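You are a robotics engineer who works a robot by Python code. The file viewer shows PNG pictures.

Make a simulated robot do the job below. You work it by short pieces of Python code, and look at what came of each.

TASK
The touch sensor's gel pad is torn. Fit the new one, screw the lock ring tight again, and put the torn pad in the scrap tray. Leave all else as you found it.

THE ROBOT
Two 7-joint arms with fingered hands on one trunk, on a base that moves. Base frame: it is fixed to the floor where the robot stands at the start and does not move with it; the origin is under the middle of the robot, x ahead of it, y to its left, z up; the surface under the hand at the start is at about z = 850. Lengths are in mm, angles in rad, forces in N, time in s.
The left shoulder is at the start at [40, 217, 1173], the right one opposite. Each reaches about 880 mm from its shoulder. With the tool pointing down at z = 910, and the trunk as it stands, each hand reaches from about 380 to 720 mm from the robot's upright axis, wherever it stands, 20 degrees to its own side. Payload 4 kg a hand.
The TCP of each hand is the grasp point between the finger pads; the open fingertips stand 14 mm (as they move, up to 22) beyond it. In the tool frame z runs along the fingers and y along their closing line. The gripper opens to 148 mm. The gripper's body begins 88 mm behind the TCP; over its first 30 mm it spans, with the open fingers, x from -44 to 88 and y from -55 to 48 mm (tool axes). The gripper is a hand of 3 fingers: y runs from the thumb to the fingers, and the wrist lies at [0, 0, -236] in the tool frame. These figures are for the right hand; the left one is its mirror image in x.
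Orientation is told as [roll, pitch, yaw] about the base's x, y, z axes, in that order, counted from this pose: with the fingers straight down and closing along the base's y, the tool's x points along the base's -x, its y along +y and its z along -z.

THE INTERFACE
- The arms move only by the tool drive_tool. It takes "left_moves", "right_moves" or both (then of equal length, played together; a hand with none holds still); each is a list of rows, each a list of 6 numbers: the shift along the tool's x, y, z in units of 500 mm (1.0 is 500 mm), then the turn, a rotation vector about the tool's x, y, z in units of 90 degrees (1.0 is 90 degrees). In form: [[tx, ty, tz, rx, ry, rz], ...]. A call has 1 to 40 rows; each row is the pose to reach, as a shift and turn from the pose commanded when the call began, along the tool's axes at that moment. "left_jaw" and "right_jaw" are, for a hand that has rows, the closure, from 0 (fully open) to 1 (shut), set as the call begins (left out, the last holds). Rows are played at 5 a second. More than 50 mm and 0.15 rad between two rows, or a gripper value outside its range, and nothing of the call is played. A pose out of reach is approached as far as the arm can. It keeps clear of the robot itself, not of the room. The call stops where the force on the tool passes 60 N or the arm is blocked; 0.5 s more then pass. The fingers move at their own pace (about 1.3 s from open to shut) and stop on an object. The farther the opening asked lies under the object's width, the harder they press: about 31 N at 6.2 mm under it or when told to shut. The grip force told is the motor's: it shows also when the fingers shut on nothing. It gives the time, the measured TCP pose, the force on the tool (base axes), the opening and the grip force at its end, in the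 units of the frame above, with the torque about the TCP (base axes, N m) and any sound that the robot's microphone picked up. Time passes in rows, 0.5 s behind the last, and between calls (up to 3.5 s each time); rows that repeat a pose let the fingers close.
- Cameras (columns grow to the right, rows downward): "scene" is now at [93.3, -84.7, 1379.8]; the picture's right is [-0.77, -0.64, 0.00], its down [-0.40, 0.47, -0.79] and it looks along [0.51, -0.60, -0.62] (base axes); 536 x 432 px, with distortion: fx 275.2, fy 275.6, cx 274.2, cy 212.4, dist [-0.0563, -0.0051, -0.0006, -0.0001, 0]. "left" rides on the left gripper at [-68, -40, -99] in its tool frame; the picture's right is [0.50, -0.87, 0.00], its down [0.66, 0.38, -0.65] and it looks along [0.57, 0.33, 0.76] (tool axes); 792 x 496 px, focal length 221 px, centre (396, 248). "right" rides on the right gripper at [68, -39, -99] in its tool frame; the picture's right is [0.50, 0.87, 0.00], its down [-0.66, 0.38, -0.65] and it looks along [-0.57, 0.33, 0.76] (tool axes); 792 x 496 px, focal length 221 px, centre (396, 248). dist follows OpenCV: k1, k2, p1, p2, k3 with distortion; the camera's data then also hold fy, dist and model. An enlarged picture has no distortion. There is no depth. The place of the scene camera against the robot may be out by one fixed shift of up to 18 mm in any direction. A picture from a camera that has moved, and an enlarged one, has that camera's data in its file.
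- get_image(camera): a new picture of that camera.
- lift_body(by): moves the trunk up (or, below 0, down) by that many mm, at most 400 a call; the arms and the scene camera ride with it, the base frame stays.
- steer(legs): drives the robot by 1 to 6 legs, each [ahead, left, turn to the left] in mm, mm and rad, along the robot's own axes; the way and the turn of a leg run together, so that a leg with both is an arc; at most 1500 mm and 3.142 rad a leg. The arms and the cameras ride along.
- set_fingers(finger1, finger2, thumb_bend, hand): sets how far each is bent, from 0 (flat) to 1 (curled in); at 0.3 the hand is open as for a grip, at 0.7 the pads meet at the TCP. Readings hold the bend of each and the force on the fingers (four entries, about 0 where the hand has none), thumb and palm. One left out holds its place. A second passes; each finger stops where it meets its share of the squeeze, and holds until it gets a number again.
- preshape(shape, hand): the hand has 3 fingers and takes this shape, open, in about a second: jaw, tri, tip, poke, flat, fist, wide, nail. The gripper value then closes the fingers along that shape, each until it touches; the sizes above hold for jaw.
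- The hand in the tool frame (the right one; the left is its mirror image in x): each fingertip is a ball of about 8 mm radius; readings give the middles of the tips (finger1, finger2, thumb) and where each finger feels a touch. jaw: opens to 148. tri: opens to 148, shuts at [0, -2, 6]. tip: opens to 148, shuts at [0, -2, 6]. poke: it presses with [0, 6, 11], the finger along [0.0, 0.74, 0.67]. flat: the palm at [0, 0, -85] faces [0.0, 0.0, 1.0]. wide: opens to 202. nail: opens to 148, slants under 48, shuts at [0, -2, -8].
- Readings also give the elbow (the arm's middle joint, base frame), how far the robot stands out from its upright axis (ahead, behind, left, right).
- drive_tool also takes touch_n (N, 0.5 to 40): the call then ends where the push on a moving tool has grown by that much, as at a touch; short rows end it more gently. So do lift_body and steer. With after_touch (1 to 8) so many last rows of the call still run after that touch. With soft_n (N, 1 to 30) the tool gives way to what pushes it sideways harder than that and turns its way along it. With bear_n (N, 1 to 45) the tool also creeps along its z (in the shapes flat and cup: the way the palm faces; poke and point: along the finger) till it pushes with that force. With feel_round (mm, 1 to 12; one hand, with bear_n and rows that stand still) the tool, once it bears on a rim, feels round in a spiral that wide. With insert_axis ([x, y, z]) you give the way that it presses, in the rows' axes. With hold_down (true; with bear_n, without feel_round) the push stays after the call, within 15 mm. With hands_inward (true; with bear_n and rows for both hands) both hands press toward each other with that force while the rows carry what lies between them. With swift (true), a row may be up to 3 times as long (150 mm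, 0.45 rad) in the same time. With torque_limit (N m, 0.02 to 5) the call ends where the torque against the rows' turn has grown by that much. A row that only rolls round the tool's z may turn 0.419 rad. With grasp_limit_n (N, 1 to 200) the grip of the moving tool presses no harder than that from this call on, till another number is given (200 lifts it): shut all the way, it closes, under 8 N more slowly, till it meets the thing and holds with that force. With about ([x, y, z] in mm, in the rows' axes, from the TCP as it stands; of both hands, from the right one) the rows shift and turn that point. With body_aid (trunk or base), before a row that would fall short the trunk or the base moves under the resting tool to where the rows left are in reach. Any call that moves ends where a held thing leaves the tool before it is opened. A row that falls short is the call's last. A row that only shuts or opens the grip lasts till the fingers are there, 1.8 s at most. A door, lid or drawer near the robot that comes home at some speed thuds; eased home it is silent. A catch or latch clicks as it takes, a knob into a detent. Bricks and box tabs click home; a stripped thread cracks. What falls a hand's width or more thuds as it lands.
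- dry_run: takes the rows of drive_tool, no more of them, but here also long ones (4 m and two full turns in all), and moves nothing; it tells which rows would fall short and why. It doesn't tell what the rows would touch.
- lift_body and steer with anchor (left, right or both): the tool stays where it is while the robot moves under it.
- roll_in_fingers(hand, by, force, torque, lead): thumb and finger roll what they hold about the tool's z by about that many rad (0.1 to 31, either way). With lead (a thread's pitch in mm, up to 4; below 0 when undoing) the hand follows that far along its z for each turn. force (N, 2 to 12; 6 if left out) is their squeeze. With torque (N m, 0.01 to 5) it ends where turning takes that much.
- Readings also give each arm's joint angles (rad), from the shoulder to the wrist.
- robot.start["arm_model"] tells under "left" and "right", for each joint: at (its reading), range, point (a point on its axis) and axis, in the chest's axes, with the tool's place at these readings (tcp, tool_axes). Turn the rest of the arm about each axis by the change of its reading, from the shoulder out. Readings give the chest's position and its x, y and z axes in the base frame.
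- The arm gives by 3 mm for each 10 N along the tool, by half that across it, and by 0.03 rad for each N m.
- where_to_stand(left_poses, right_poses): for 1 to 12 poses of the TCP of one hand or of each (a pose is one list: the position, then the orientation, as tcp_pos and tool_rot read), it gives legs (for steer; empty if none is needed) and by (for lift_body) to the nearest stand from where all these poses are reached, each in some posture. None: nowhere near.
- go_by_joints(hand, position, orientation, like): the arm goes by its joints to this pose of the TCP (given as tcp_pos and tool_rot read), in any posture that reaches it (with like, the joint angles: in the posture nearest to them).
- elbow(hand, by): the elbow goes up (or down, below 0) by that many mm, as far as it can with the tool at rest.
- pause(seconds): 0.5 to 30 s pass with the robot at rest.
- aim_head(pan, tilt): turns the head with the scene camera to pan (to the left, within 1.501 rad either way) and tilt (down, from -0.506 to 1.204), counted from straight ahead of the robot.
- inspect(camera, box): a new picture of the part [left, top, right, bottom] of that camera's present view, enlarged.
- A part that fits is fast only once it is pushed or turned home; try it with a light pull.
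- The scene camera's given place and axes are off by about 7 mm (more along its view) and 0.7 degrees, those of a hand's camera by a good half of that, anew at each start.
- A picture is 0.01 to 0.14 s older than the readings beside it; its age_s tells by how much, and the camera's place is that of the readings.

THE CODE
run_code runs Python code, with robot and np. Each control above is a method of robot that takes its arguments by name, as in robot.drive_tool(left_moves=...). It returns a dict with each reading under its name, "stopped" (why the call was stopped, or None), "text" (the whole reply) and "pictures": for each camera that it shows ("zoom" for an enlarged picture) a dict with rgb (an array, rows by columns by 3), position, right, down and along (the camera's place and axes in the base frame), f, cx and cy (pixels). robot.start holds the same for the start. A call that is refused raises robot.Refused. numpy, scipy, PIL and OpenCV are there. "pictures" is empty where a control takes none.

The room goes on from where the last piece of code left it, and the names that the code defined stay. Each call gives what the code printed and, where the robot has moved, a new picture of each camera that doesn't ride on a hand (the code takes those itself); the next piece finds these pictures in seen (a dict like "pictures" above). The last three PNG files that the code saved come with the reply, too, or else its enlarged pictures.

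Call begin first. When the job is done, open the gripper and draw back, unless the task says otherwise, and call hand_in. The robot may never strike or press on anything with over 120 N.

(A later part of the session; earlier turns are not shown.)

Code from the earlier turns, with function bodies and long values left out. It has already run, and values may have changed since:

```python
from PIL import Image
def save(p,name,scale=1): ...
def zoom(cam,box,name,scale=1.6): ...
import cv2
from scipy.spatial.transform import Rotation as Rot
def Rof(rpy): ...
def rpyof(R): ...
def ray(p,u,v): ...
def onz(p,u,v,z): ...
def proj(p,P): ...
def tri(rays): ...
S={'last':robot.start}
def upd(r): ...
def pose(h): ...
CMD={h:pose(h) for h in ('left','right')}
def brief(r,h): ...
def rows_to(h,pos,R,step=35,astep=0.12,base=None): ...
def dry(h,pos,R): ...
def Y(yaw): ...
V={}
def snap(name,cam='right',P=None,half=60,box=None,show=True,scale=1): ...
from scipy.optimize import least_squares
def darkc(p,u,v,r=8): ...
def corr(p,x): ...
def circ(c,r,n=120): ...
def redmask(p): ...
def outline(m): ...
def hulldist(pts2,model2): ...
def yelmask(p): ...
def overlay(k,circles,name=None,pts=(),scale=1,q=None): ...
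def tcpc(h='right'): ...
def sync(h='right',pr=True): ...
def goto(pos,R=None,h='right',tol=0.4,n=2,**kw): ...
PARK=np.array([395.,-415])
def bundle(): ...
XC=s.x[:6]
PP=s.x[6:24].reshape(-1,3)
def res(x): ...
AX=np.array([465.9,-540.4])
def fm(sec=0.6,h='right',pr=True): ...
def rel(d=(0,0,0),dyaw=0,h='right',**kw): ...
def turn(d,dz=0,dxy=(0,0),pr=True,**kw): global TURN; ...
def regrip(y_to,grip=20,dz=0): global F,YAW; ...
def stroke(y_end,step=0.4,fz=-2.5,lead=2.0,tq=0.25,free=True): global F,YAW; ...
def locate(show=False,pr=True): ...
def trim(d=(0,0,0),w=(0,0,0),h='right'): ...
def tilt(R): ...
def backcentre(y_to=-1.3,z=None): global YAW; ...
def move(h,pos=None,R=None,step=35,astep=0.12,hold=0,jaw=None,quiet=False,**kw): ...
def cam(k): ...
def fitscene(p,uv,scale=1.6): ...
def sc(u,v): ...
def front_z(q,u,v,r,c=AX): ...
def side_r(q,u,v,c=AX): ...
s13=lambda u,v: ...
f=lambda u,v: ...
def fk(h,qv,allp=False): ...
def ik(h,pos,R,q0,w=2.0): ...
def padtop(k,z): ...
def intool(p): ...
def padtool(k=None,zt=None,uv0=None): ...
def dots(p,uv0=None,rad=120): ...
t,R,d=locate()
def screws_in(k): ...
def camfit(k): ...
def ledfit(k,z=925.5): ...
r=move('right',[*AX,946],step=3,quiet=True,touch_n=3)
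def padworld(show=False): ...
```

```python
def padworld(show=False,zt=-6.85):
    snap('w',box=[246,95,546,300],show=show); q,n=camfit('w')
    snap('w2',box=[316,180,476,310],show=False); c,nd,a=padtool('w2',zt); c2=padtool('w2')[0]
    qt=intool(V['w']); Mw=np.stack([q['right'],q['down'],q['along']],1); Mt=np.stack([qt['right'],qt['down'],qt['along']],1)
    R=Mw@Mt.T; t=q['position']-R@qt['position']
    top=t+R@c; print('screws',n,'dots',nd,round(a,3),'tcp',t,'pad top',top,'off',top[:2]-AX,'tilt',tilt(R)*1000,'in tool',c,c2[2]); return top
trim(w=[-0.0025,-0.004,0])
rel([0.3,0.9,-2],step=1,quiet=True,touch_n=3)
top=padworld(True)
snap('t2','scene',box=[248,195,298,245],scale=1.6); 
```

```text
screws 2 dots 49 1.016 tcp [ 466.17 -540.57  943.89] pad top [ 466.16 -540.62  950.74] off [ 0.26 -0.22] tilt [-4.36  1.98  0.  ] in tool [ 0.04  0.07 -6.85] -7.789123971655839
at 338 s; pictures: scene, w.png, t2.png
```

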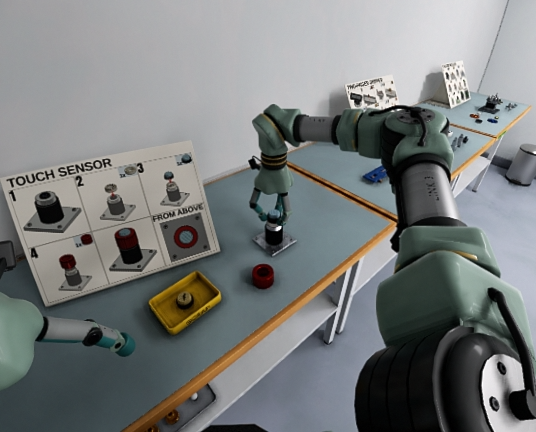

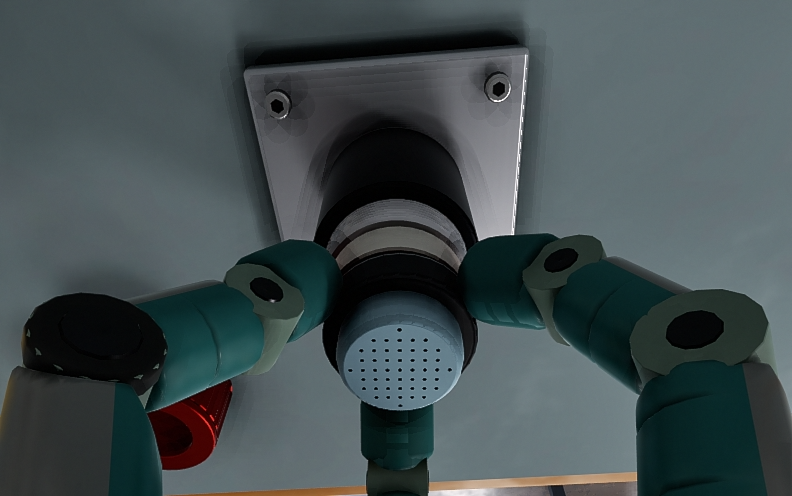

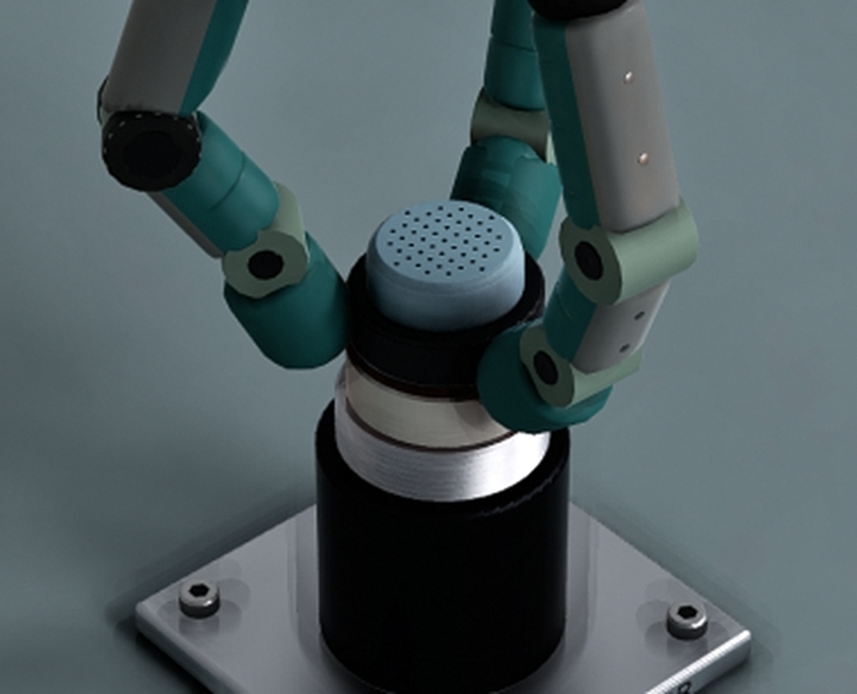

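```python
for i in range(8):
    r=rel([0.05,0.05,-0.8],hold=3,quiet=True); F=np.array(r['right_mean force']); print(CMD['right'][0],r['right_tcp_pos'],F,r['right_torque'])
    if F[2]>1.0: break
top=padworld(True)
snap('t2','scene',box=[248,195,298,245],scale=1.6); 
```

```text
[ 466.25 -539.45  943.2 ] [467.2, -539.3, 942.3] [-0.36 -0.05 -0.2 ] [0.04, 0.0, -0.01]
[ 466.3 -539.4  942.4] [467.6, -538.0, 941.6] [-0.02 -0.53 -0.04] [-0.02, -0.02, -0.01]
[ 466.35 -539.35  941.6 ] [467.6, -538.0, 941.5] [ 0.    0.14 -0.34] [0.01, -0.04, 0.0]
[ 466.4 -539.3  940.8] [467.1, -539.1, 939.9] [-0.2  -0.42  0.68] [0.02, 0.03, 0.03]
[ 466.45 -539.25  940.  ] [466.5, -538.3, 941.0] [0.52 0.3  1.94] [0.01, 0.01, -0.01]
screws 2 dots 49 1.002 tcp [ 466.09 -538.87  940.22] pad top [ 465.69 -539.48  947.07] off [-0.21  0.92] tilt [-2.24  1.74  0.  ] in tool [ 0.11  0.74 -6.85] -7.650019842142045
at 343 s; pictures: scene, w.png, t2.png
```

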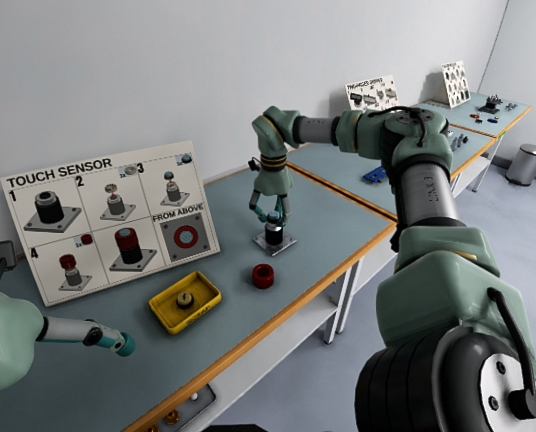

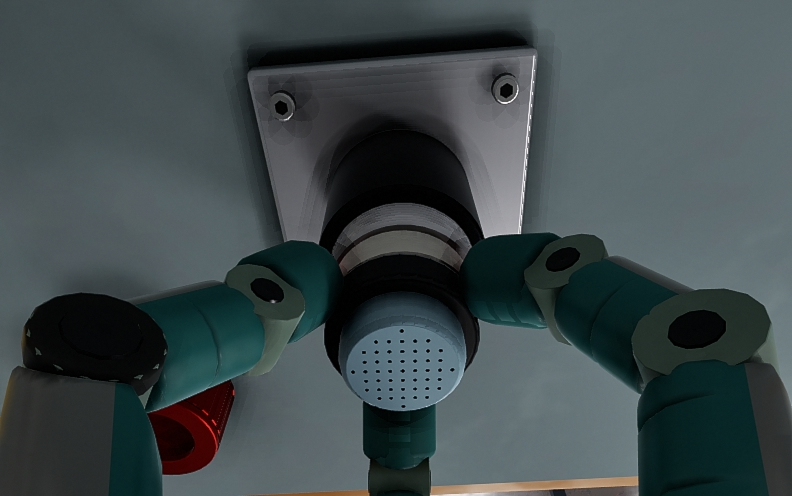

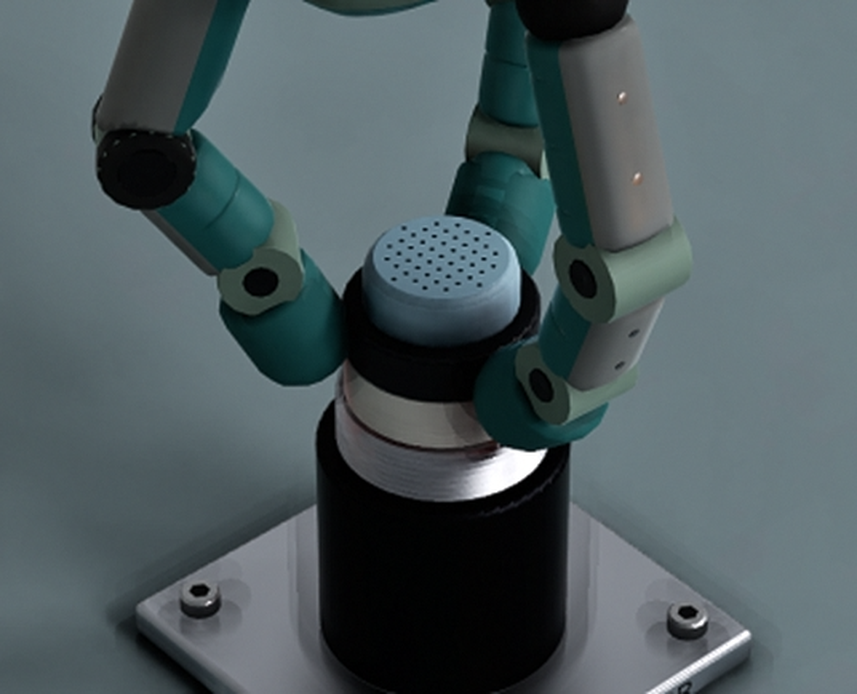

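```python
r=rel([-0.15,-0.8,0.3],hold=3,quiet=True); print(r['right_mean force'])
top=padworld()
r=move('right',jaw=0.72,hold=3,quiet=True); print(r['right_opening'],r['right_mean force'])
r=move('right',jaw=0.58,hold=3,quiet=True)
rel([0,0,12],step=4,quiet=True)
rel([0,0,20],step=10,quiet=True)
def padseat(name,show=False):
    snap(name,box=[266,100,526,265],show=show); q,n=camfit(name)
    snap('w2',P=[*AX,948],half=45,show=False); q2=corr(V['w2'],XC)
    for a in ('position','right','down','along'): q2[a]=q[a]
    D=dots(V['w2'],np.array([396,248]),200); c=np.array([onz(q2,u,v,948.5) for u,v in D]); 
    o=q['position']; m=c.mean(0); print(name,'screws',n,'dots',len(D),'centre at z948.5',m[:2]-AX,'rms',np.sqrt(((c-m)**2).sum(1).mean()).round(2))
    return o,(m-o)/np.linalg.norm(m-o)
ra=padseat('s0',True)
move('right',R=Y(-0.74),quiet=True); rb=padseat('s1',True)
move('right',R=Y(0.83),quiet=True); rc=padseat('s2')
P,e=tri([ra,rb,rc]); print(P,P[:2]-AX,e)
snap('t2','scene',box=[248,195,298,245],scale=1.6); 
```

```text
[0.35, 0.6, 2.02]
screws 2 dots 49 1.001 tcp [ 465.88 -539.55  940.45] pad top [ 465.31 -540.02  947.3 ] off [-0.59  0.38] tilt [-2.9   1.29  0.  ] in tool [-0.09  0.75 -6.85] -7.779957082911608
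41.5 [0.0, 0.35, 0.67]
s0 screws 4 dots 49 centre at z948.5 [ 0.19 -0.07] rms 7.91
s1 screws 4 dots 49 centre at z948.5 [-0.91  0.12] rms 7.9
s2 screws 4 dots 49 centre at z948.5 [-0.37 -0.62] rms 7.92
[ 465.59 -540.41  947.61] [-0.31 -0.01] [np.float64(0.06902240233035302), np.float64(0.030895018887901114), np.float64(0.07700896668962842)]
at 358 s; pictures: scene, s0.png, s1.png, t2.png
```

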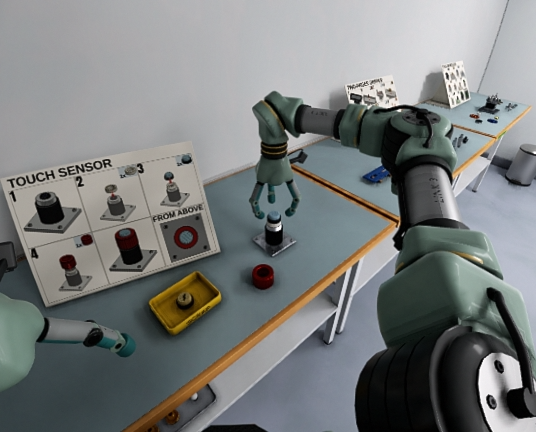

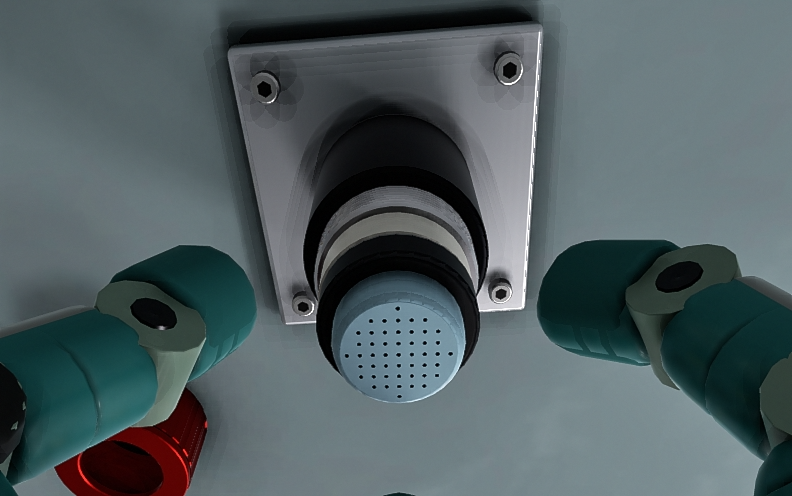

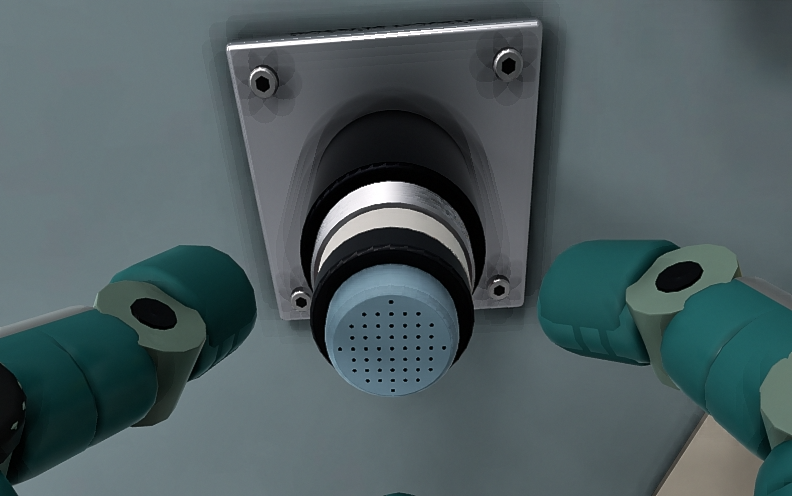

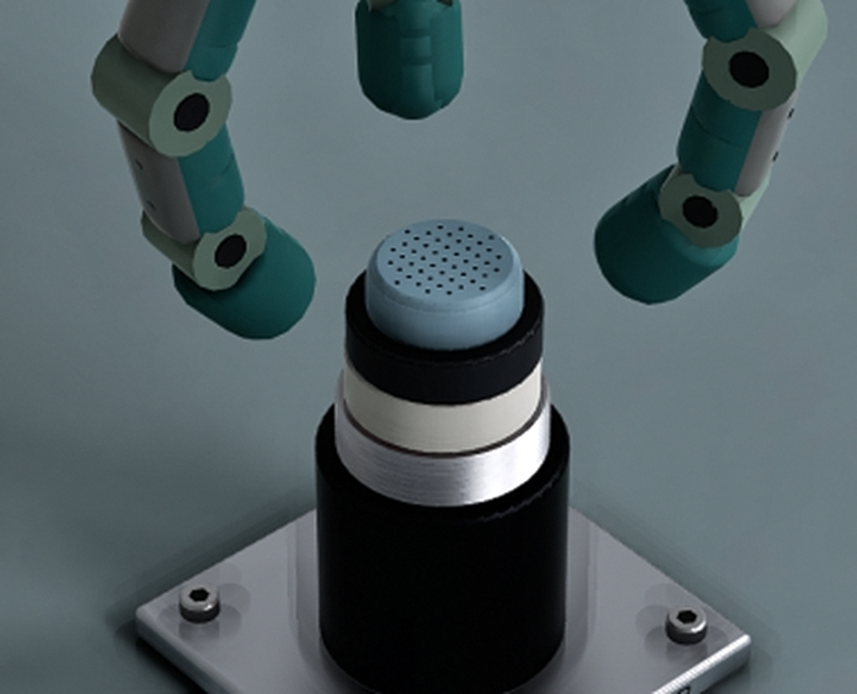

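```python
move('right',[*AX,995],Y(2.4),quiet=True)
move('right',[*PARK,995],Y(3.9),quiet=True,jaw=0.48)
r=move('right',[*PARK,920],step=20); print(r['right_elbow'])
snap('rq',box=[276,110,516,310],show=False)
def ringtool(k,r=25.3,z=None,z0=-15,show=False):
    p=V[k]; q=intool(p); O=outline(redmask(p))
    # far half of the top face's outer edge
    vmax=O[:,1].max(); w=O[:,0].max()-O[:,0].min(); sel=O[O[:,1]>vmax-0.33*w][::2]
    def res(x):
        zz=x[2] if z is None else z
        return np.r_[hulldist(sel,proj(q,circ([x[0],x[1],zz],r,180)))+0.5,0.001*(x[2]-z0)]
    s=least_squares(res,[0.1,0.1,z0],loss='soft_l1',diff_step=None,x_scale=1.0)
    return np.r_[s.x[:2],s.x[2] if z is None else z],np.sqrt((s.fun**2).mean()).round(2)
for k in ('rp','rq'): print(k,ringtool(k,z0=36),ringtool(k,z=36))
for k in ('u3','u2','u0','g0'): print(k,ringtool(k),ringtool(k,z=-15))
Image.fromarray(np.vstack([V['rp']['rgb'],V['rq']['rgb']])).save('u.png')
```

```text
t 366.0 stopped: None | tcp_pos=[396.9, -414.6, 919.3] tool_rot=[0.005, 0.0, -2.385] force=[-0.1, 0.9, -0.2] torque=[0.02, 0.02, -0.01] opening=76.7 finger_force=0.0 finger forces=[0.0, 0.0, 0.1, 0.1, 0.1, 0.1] joint angles=[1.974, 1.293, -2.119, 2.011, -2.046, 1.651, -2.138]
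   extra {"right joints allow a turn about the tool's z of": [5.236, -0.873]}
[162.1, -561.9, 1206.9]
rp (array([ 0.1 ,  0.1 , 39.71]), np.float64(1.92)) (array([ 0.1,  0.1, 36. ]), np.float64(6.13))
rq (array([ 0.1,  0.1, 36. ]), np.float64(217.06)) (array([ 0.1,  0.1, 36. ]), np.float64(217.06))
u3 (array([  0.1 ,   0.1 , -12.66]), np.float64(0.84)) (array([  0.1,   0.1, -15. ]), np.float64(7.01))
u2 (array([  0.1 ,   0.1 , -12.01]), np.float64(1.21)) (array([  0.1,   0.1, -15. ]), np.float64(7.89))
u0 (array([  0.1 ,   0.1 , -14.06]), np.float64(1.23)) (array([  0.1,   0.1, -15. ]), np.float64(3.82))
g0 (array([  0.1 ,   0.1 , -11.64]), np.float64(1.77)) (array([  0.1,   0.1, -15. ]), np.float64(9.12))
at 366 s; pictures: scene, u.png
```

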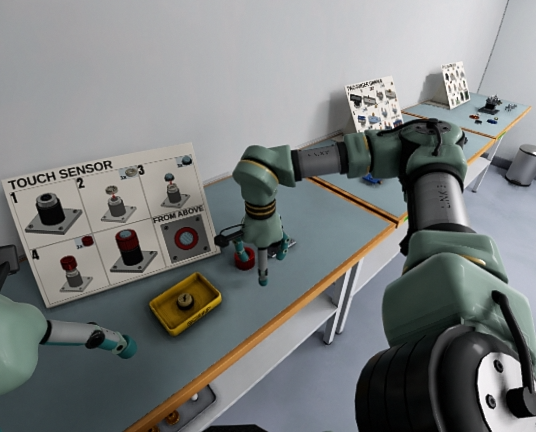

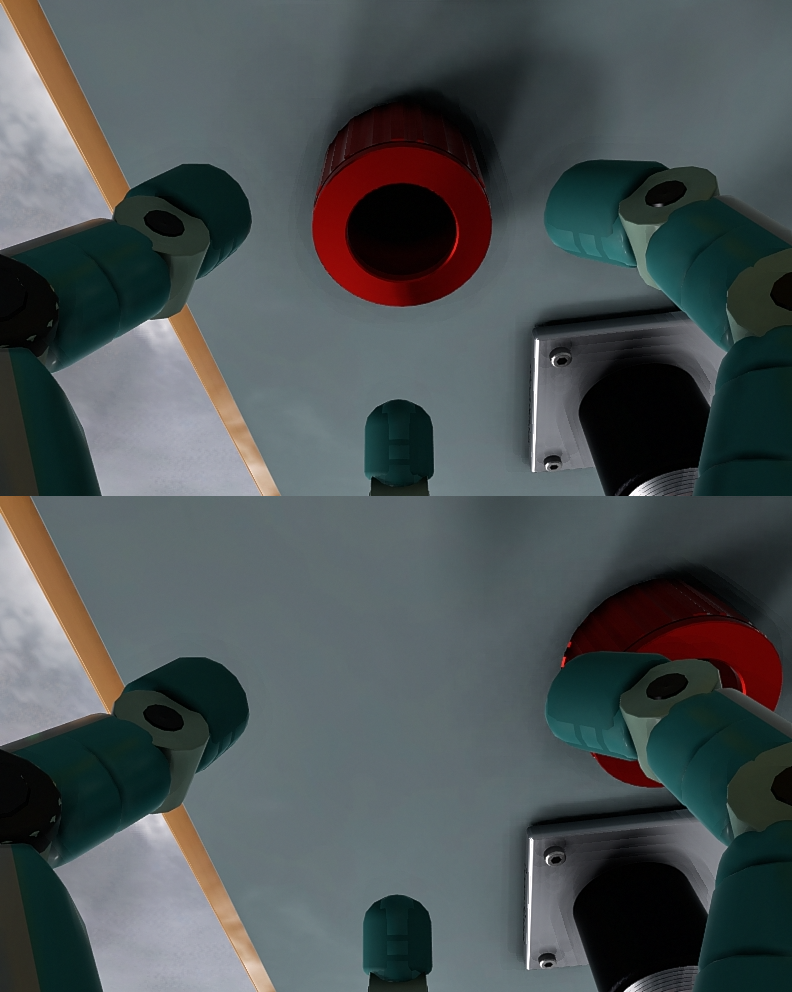

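```python
print(S['last']['text'])
snap('t1','scene',box=[215,195,315,295],scale=1.6)
move('right',[*PARK,985],step=20)
snap('r0',scale=1.3)
snap('t2','scene',box=[135,185,315,345],scale=1.6)
```

```text
time: 366.0
left_tcp_pos: [313.6, -20.1, 1099.5]
left_tool_rot: [0.002, 0.001, 0.003]
left_force: [-0.2, 0.5, -0.1]
left_torque: [0.0, 0.0, 0.0]
left_opening: 148.0
left_finger_force: 0.0
left_shape: jaw
left_bend: [0.3, 0.3, 0.3]
left_finger forces: [0.1, 0.0, 0.0, 0.1, 0.0, 0.0]
left_fingertips: [[-70.9, 40.8, 5.7], [71.5, 39.9, 5.6], [0.0, -82.6, 5.0]]
left_joint angles: [2.449, 0.134, -1.93, 2.051, -1.159, 1.278, -0.374]
left_elbow: [280.0, 233.2, 1449.3]
right_tcp_pos: [396.9, -414.6, 919.3]
right_tool_rot: [0.005, 0.0, -2.385]
right_force: [-0.1, 0.9, -0.2]
right_torque: [0.02, 0.02, -0.01]
right_opening: 76.7
right_finger_force: 0.0
right_shape: tri
right_bend: [0.49, 0.49, 0.49]
right_finger forces: [0.0, 0.0, 0.1, 0.1, 0.1, 0.1]
right_fingertips: [[40.3, 22.7, 5.8], [-40.2, 23.4, 5.6], [-0.1, -46.0, 6.4]]
right_joint angles: [1.974, 1.293, -2.119, 2.011, -2.046, 1.651, -2.138]
right_elbow: [162.1, -561.9, 1206.9]
right joints allow a turn about the tool's z of: [5.236, -0.873]
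trunk travel left (down, up): [-342.0, 163.0]
robot x, y, heading: [-0.9, 0.1, 0.004]
stands out: [474.0, 276.0, 308.0, 637.0]
chest position: [3.3, -2.4, 1174.3]
chest axes: [[1.0, 0.0, -0.0035], [0.0, 1.0, 0.002], [0.0035, -0.002, 1.0]]
head pan, tilt: [-0.871, 0.658]
t 367.3 stopped: None | tcp_pos=[395.2, -414.5, 983.3] tool_rot=[0.003, 0.0, -2.385] force=[0.2, -0.1, 1.2] torque=[0.0, -0.03, 0.0] opening=76.7 finger_force=0.1 finger forces=[0.0, 0.0, 0.1, 0.0, 0.0, 0.0] joint angles=[2.119, 1.295, -2.073, 2.007, -2.028, 1.861, -2.246]
   extra {"right joints allow a turn about the tool's z of": [5.411, -0.698]}
at 367 s; pictures: scene, t1.png, r0.png, t2.png
```

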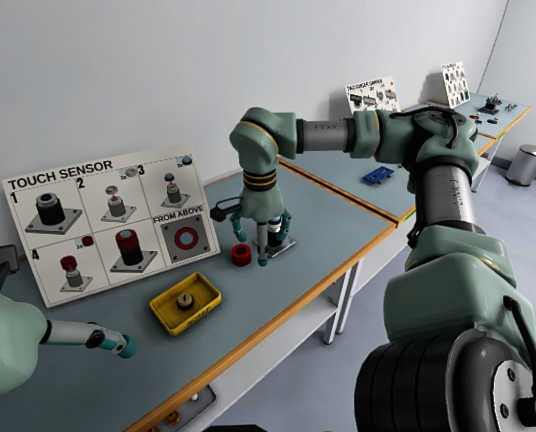

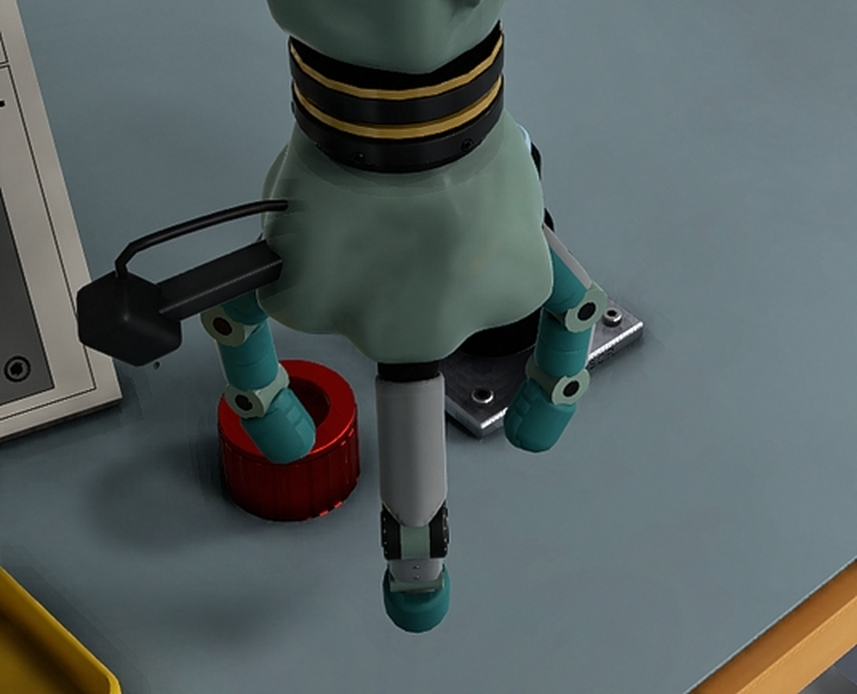

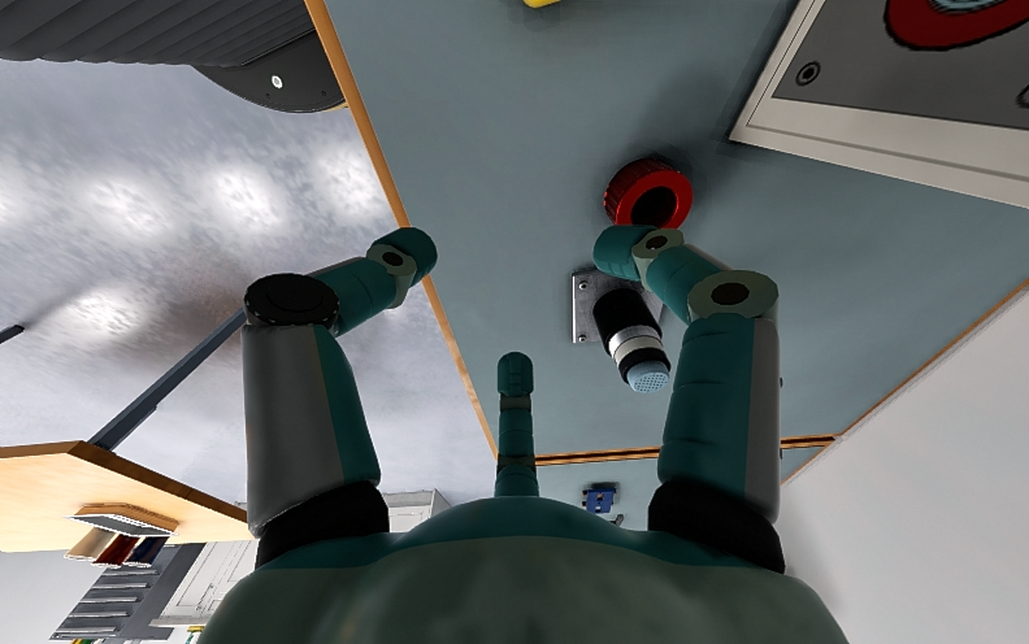

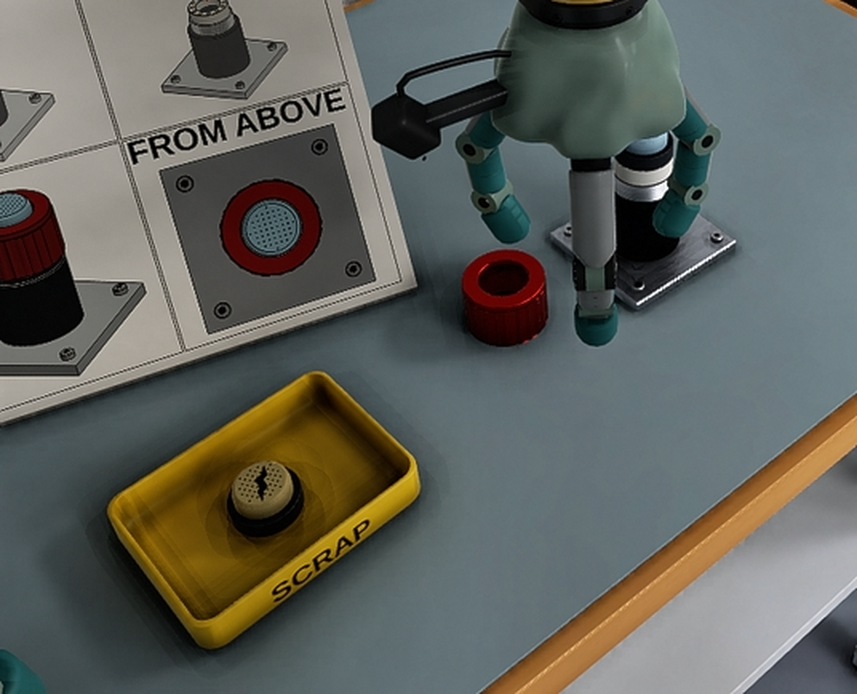

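```python
def hulldist(pts2,model2):
    idx=cv2.convexHull(model2.astype(np.float32),returnPoints=False)[:,0]; h=model2[idx]
    e=np.roll(h,-1,0)-h; n=np.c_[e[:,1],-e[:,0]]; n/=np.linalg.norm(n,axis=1)[:,None]+1e-12
    if np.mean(np.einsum('ij,ij->i',n,h-h.mean(0)))<0: n=-n
    return (pts2@n.T-np.einsum('ij,ij->i',n,h)).max(1)
for k in ('u3','u2','u0','g0'): print(k,ringtool(k),ringtool(k,z=-12.5))
print(ringtool('rp',z0=38))
q=cam('r0'); print('ring',onz(q,*s13(653,205),882),'card corner',onz(q,*s13(729,139),850),onz(q,*s13(797,0),850))
for i in range(3):
    p=snap('t1','scene',box=[215,225,275,285],show=False); yy,xx=np.nonzero(redmask(p)); print(xx.mean().round(1),yy.mean().round(1)); upd(robot.pause(seconds=1.5))
move('right',[440,-440,1000],Y(0.3),quiet=True)
snap('r1',scale=1.3)
```

```text
u3 (array([  0.63,  -0.  , -12.88]), np.float64(0.51)) (array([  0.2 ,   0.24, -12.5 ]), np.float64(0.55))
u2 (array([  0.62,   0.22, -12.47]), np.float64(0.55)) (array([  0.65,   0.21, -12.5 ]), np.float64(0.55))
u0 (array([  0.36,   0.04, -13.83]), np.float64(0.39)) (array([ -1.15,   0.95, -12.5 ]), np.float64(0.82))
g0 (array([  0.74,  -1.  , -12.56]), np.float64(0.36)) (array([  0.67,  -0.96, -12.5 ]), np.float64(0.36))
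(array([ 2.01,  0.05, 37.54]), np.float64(0.31))
ring [ 488.5  -430.89  882.  ] card corner [ 550.38 -414.38  850.  ] [ 574.63 -353.98  850.  ]
242.2 216.5
242.1 216.5
242.1 216.5
  (resynced) None
at 374 s; pictures: scene, r1.png
```

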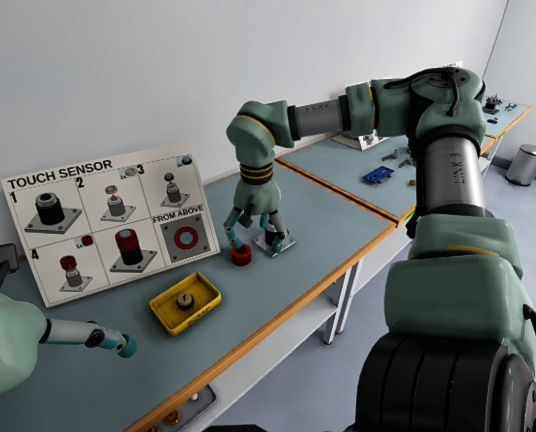

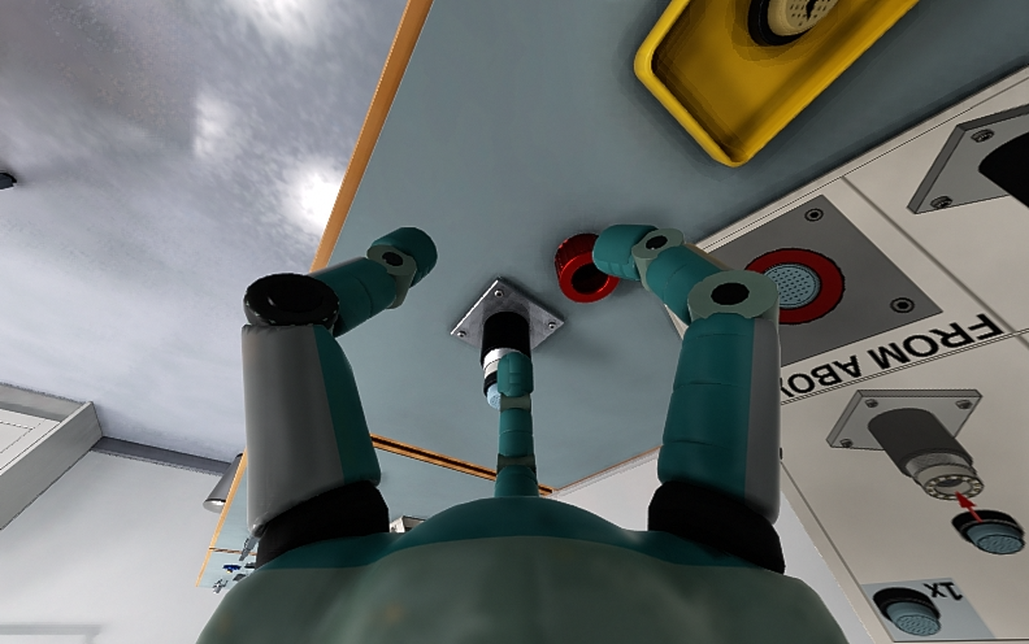

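```python
r=upd(robot.pause(seconds=0.5)); print(r['text']); print(CMD['right'][0],rpyof(CMD['right'][1]))
```

```text
time: 374.5
left_tcp_pos: [313.6, -19.1, 1100.4]
left_tool_rot: [0.0, -0.001, 0.003]
left_force: [0.4, -0.5, 0.3]
left_mean force: [0.42, -0.32, -0.66]
left_torque: [-0.03, 0.0, 0.02]
left_opening: 148.0
left_finger_force: 0.0
left_shape: jaw
left_bend: [0.3, 0.3, 0.3]
left_finger forces: [0.0, 0.0, 0.0, 0.0, 0.1, 0.0]
left_fingertips: [[-70.9, 40.8, 5.7], [71.5, 39.9, 5.6], [0.0, -82.6, 5.0]]
left_joint angles: [2.45, 0.134, -1.929, 2.047, -1.155, 1.281, -0.379]
left_elbow: [279.4, 238.5, 1447.2]
right_tcp_pos: [409.1, -419.3, 987.2]
right_tool_rot: [0.009, -0.006, -1.58]
right_force: [-0.2, 0.6, 0.5]
right_mean force: [0.08, -0.05, 0.03]
right_torque: [-0.01, 0.04, 0.01]
right_opening: 76.7
right_finger_force: 0.1
right_shape: tri
right_bend: [0.49, 0.49, 0.49]
right_finger forces: [0.0, 0.1, 0.0, 0.0, 0.0, 0.0]
right_fingertips: [[40.3, 22.7, 5.8], [-40.2, 23.4, 5.6], [-0.1, -46.0, 6.4]]
right_joint angles: [2.464, 1.159, -2.552, 1.948, -1.801, 1.59, -3.005]
right_elbow: [159.2, -541.9, 1284.2]
trunk travel left (down, up): [-342.0, 163.0]
robot x, y, heading: [-0.9, 0.1, 0.004]
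stands out: [457.0, 276.0, 308.0, 625.0]
chest position: [4.8, -1.6, 1172.0]
chest axes: [[1.0, 0.0, -0.0035], [0.0, 1.0, 0.002], [0.0035, -0.002, 1.0]]
head pan, tilt: [-0.871, 0.658]
[ 409.  -419.8  986.9] [ 0.01 -0.01 -1.58]
at 374 s; pictures: scene
```

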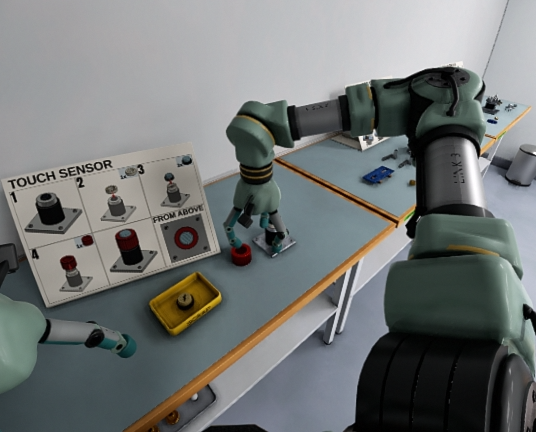

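```python
move('right',[409,-419,1000],Y(2.6),quiet=True)
move('right',[430,-425,1000],Y(0.3),quiet=True,jaw=0.555); sync(); 
t,R=pose('right'); print(t,rpyof(R))
CMD['right']=(CMD['right'][0]*0.5+0.5*t,Rot.from_matrix([CMD['right'][1],R]).mean().as_matrix())
RP=np.array([488.5,-431])
r=move('right',[*RP,975],Y(0.3),step=20); 
snap('r2',box=[276,110,516,310],show=False); c,e=ringtool('r2',z0=93); print(c,e,ringtool('r2',z=93))
snap('r1',scale=1.3)
snap('t2','scene',box=[185,165,315,295],scale=1.6)
```

```text
cam tcp [ 429.07 -425.26 1001.05] [  0.29   1.08 299.85]
[ 428.6 -425.4 1001.3] [0.  0.  0.3]
t 384.6 stopped: None | tcp_pos=[488.2, -430.4, 975.7] tool_rot=[0.004, 0.004, 0.299] force=[0.4, 0.3, 0.8] torque=[0.01, 0.02, 0.01] opening=65.6 finger_force=0.0 finger forces=[0.0, 0.0, 0.0, 0.1, 0.1, 0.0] joint angles=[1.812, 1.108, -1.794, 1.604, -2.075, 1.897, 1.147]
   extra {"right joints allow a turn about the tool's z of": [1.92, -4.189]}
[ 0.51 -5.82 92.34] 0.29 (array([ 0.18, -5.64, 93.  ]), np.float64(0.3))
at 385 s; pictures: scene, r1.png, t2.png
```

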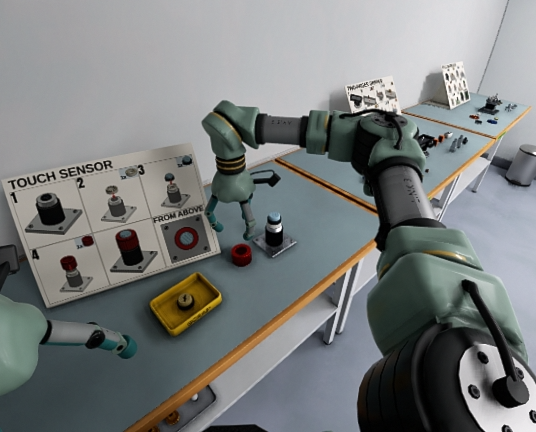

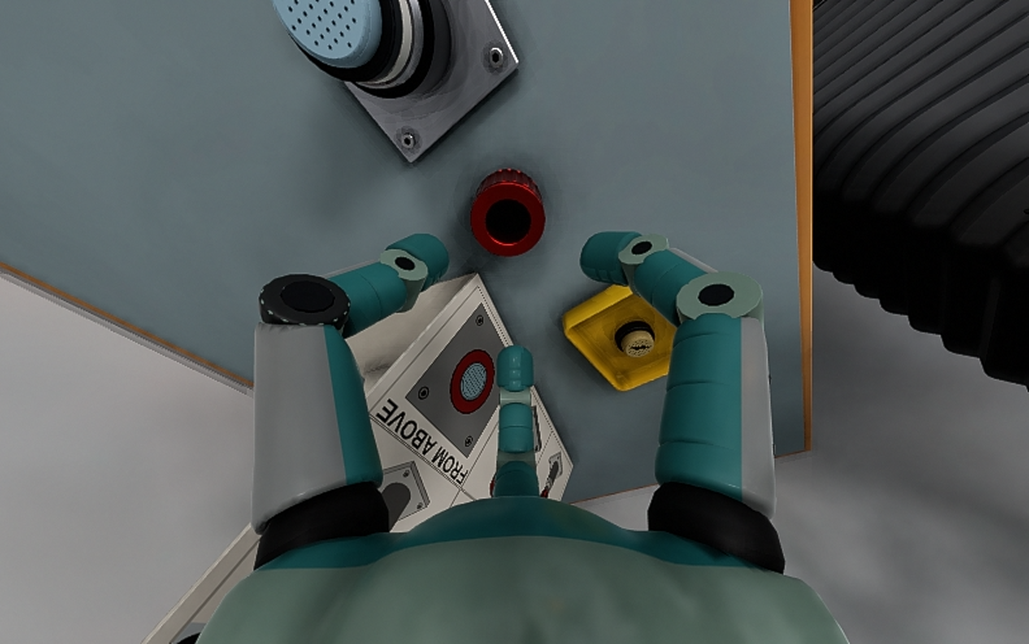

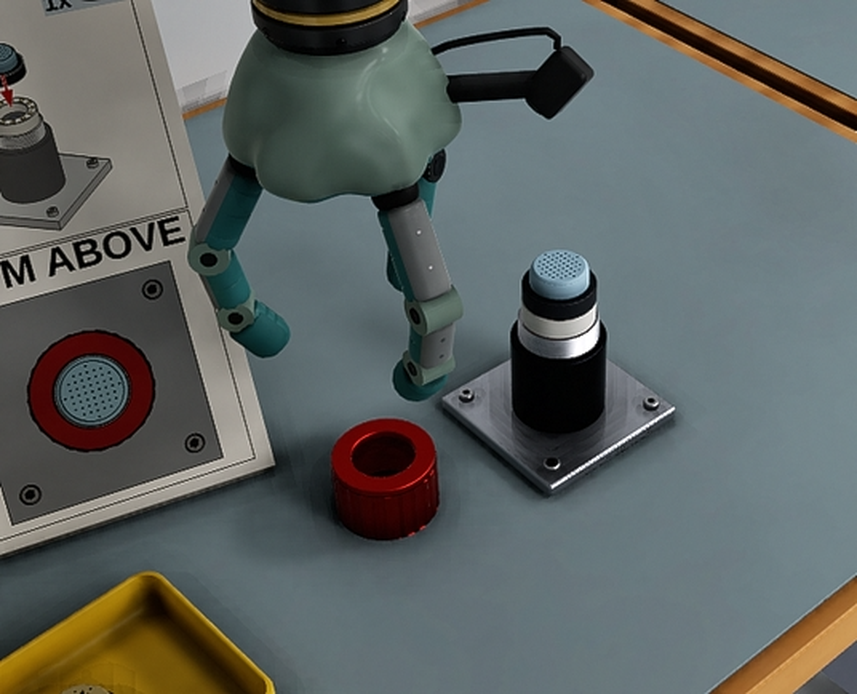

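```python
e=CMD['right'][1]@np.array([0.3,-5.7,0]); trim(w=[-0.002,-0.003,0])
r=rel([e[0],e[1],-60],step=10,quiet=True,touch_n=3); print(r['right_tcp_pos'],r['stopped'])
snap('r2',box=[276,130,516,330],show=False); c,e=ringtool('r2',z0=33); print(c,e)
e=CMD['right'][1]@np.r_[c[:2],0]
if not r['stopped'] and np.linalg.norm(e)<4:
    r=rel([e[0],e[1],-25],step=5,quiet=True,touch_n=3); print(r['right_tcp_pos'],r['right_tool_rot'],r['stopped'])
    snap('r2',box=[276,130,516,330]); c,e=ringtool('r2',z0=8); print(c,e)
snap('t2','scene',box=[185,165,315,295],scale=1.6)
```

```text
[490.9, -438.0, 913.6] None
[ 0.03  1.27 33.09] 0.31
[490.5, -435.5, 889.2] [-0.005, -0.001, 0.297] None
[ 1.04 -0.57  7.89] 0.25
at 390 s; pictures: scene, r2.png, t2.png
```

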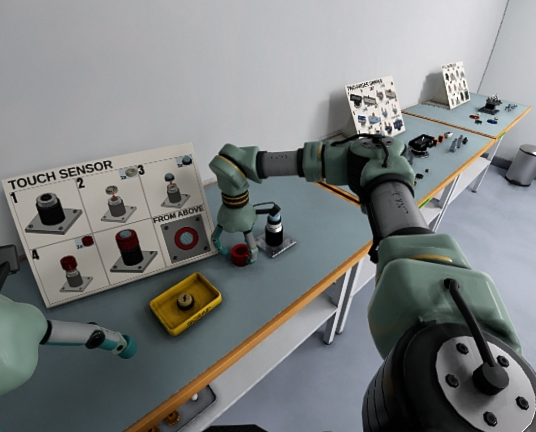

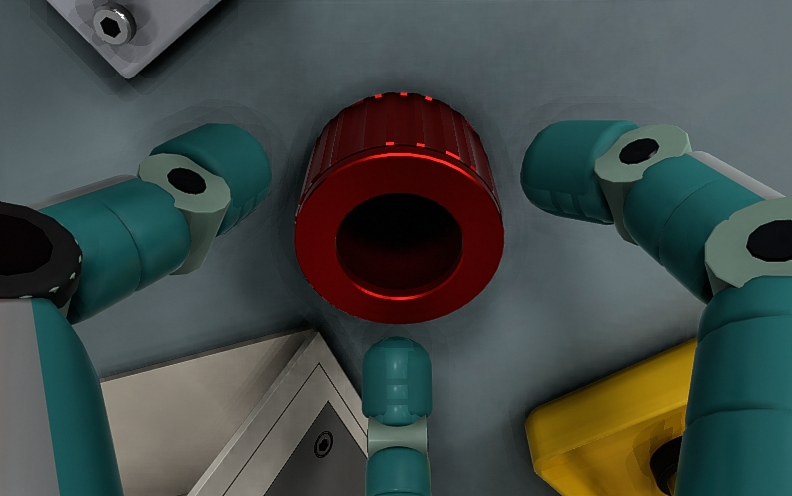

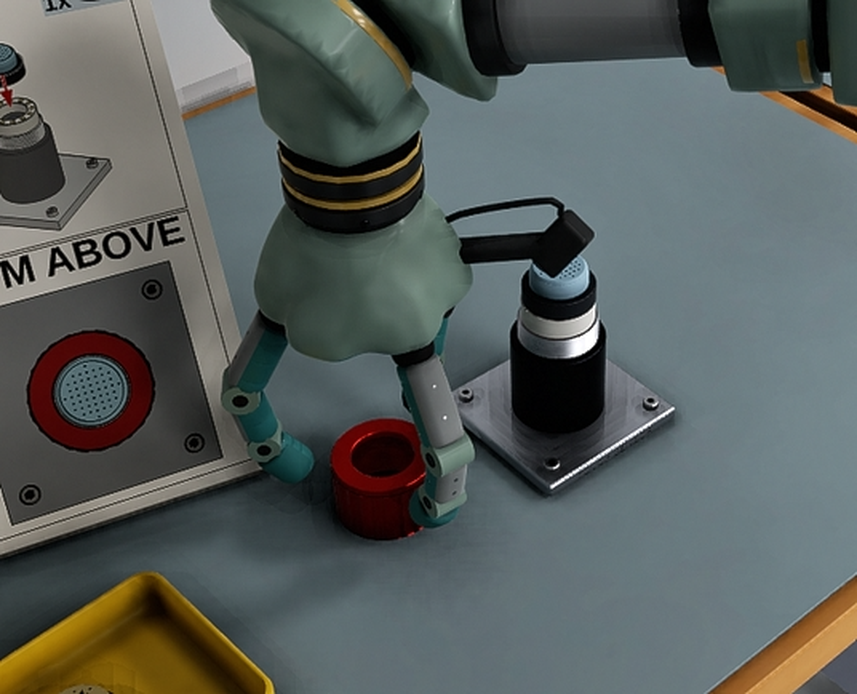

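```python
e=CMD['right'][1]@np.r_[c[0]-0.4,c[1],0]
r=rel([0.7*e[0],0.7*e[1],-20.2],step=3,quiet=True,touch_n=3); print(r['right_tcp_pos'],r['right_tool_rot'],r['stopped'])
snap('r2',box=[276,130,516,330],show=False); c,e=ringtool('r2',z0=-12); print(c,e)
if not r['stopped'] and np.linalg.norm(c[:2])<2.5:
    r=move('right',jaw=1.0,hold=8,grasp_limit_n=7,quiet=True); fm()
    r=move('right',jaw=1.0,hold=4,grasp_limit_n=20,quiet=True); F,r=fm(); print(r.get('right_touch'))
    snap('r3',box=[276,130,516,330]); print(ringtool('r3',z0=-12))
```

```text
[489.6, -434.2, 869.4] [-0.005, -0.001, 0.297] None
[ -0.2    0.07 -11.67] 0.38
F [-0.15  0.2   0.35] T [0.0, 0.04, 0.0] tcp [489.5, -434.1, 869.2] [-0.005, -0.001, 0.297] open 47.7 grip 6.9 [5.3, 6.2, 0.1, 0.0, 6.3] [[27.0, 16.2, 5.8], [-26.9, 16.5, 5.9], [0.1, -31.2, 5.9]]
F [-0.01  0.16  0.03] T [-0.01, -0.01, -0.01] tcp [489.5, -434.1, 869.1] [-0.005, -0.001, 0.297] open 47.0 grip 20.1 [16.7, 17.7, 0.1, 0.0, 18.0] [[26.7, 15.4, 4.3], [-27.7, 14.9, 5.5], [0.4, -29.3, 6.4]]
[[22.0, 11.9, 4.6], [-23.0, 11.8, 5.0], [-1.1, -25.4, 6.4]]
(array([ -0.35,  -0.35, -12.78]), np.float64(0.39))
at 397 s; pictures: scene, r3.png
```

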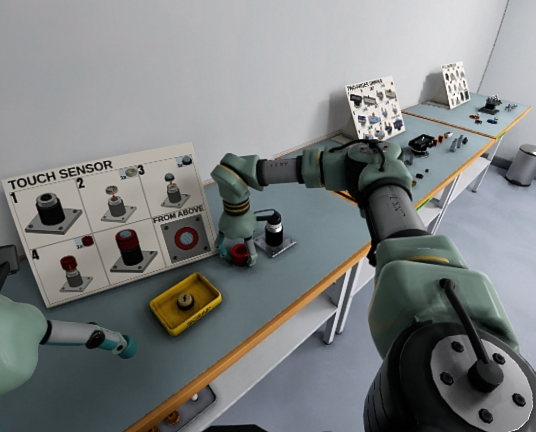

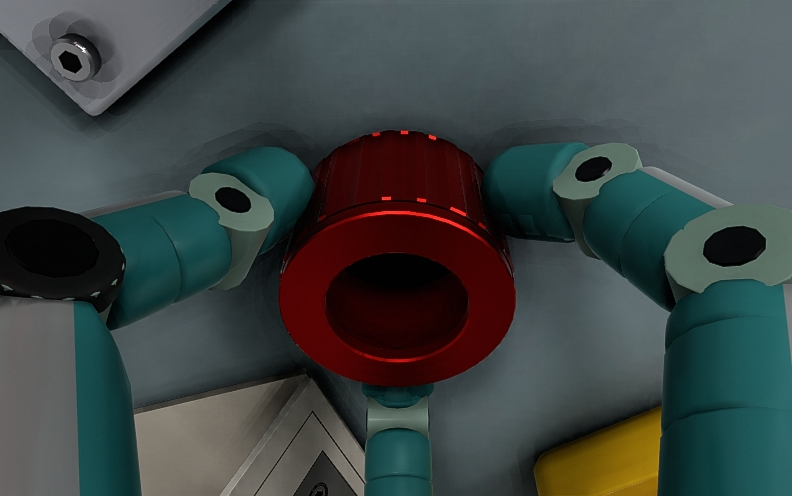

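```python
r=rel([0,0,30],step=6,quiet=True); 
r=rel([0,0,110],step=20,hold=2,quiet=True); print(r['right_tcp_pos'],r['right_mean force'],r['stopped'])
move('right',[*AX,1010],Y(0.3),step=20,quiet=True)
move('right',[*AX,1010],Y(2.1),quiet=True)
r=move('right',[*AX,1010],Y(3.9)); YAW=3.9
t,R,d=locate()
snap('r3',box=[276,130,516,330],show=False); print(ringtool('r3',z0=-12))
snap('r4',box=[276,100,516,300],scale=1.3)
snap('t2','scene',box=[248,180,298,245],scale=1.6)
```

```text
[488.9, -436.8, 1010.8] [-0.77, 0.02, -0.21] None
t 408.9 stopped: None | tcp_pos=[467.8, -541.1, 1010.4] tool_rot=[0.004, 0.002, -2.387] force=[-0.4, -0.4, 0.2] torque=[0.0, -0.02, -0.01] opening=47.1 finger_force=20.1 finger forces=[15.5, 19.1, 0.0, 0.0, 19.2, 0.0] joint angles=[2.176, 1.182, -2.199, 1.386, -1.95, 1.88, -2.793]
   extra {'right_touch': [[22.2, 12.7, 5.3], [-23.0, 11.7, 4.7], [-1.0, -25.3, 5.0]], "right joints allow a turn about the tool's z of": [5.934, -0.175]}
screws 4 cam tcp [ 467.57 -541.28 1010.48] corr [-0.48  0.29 -0.02] true [ 467.09 -540.99 1010.47] rpy [    2.54     3.3  -2389.62]
(array([ -0.51,   0.01, -12.4 ]), np.float64(0.62))
at 409 s; pictures: scene, r4.png, t2.png
```

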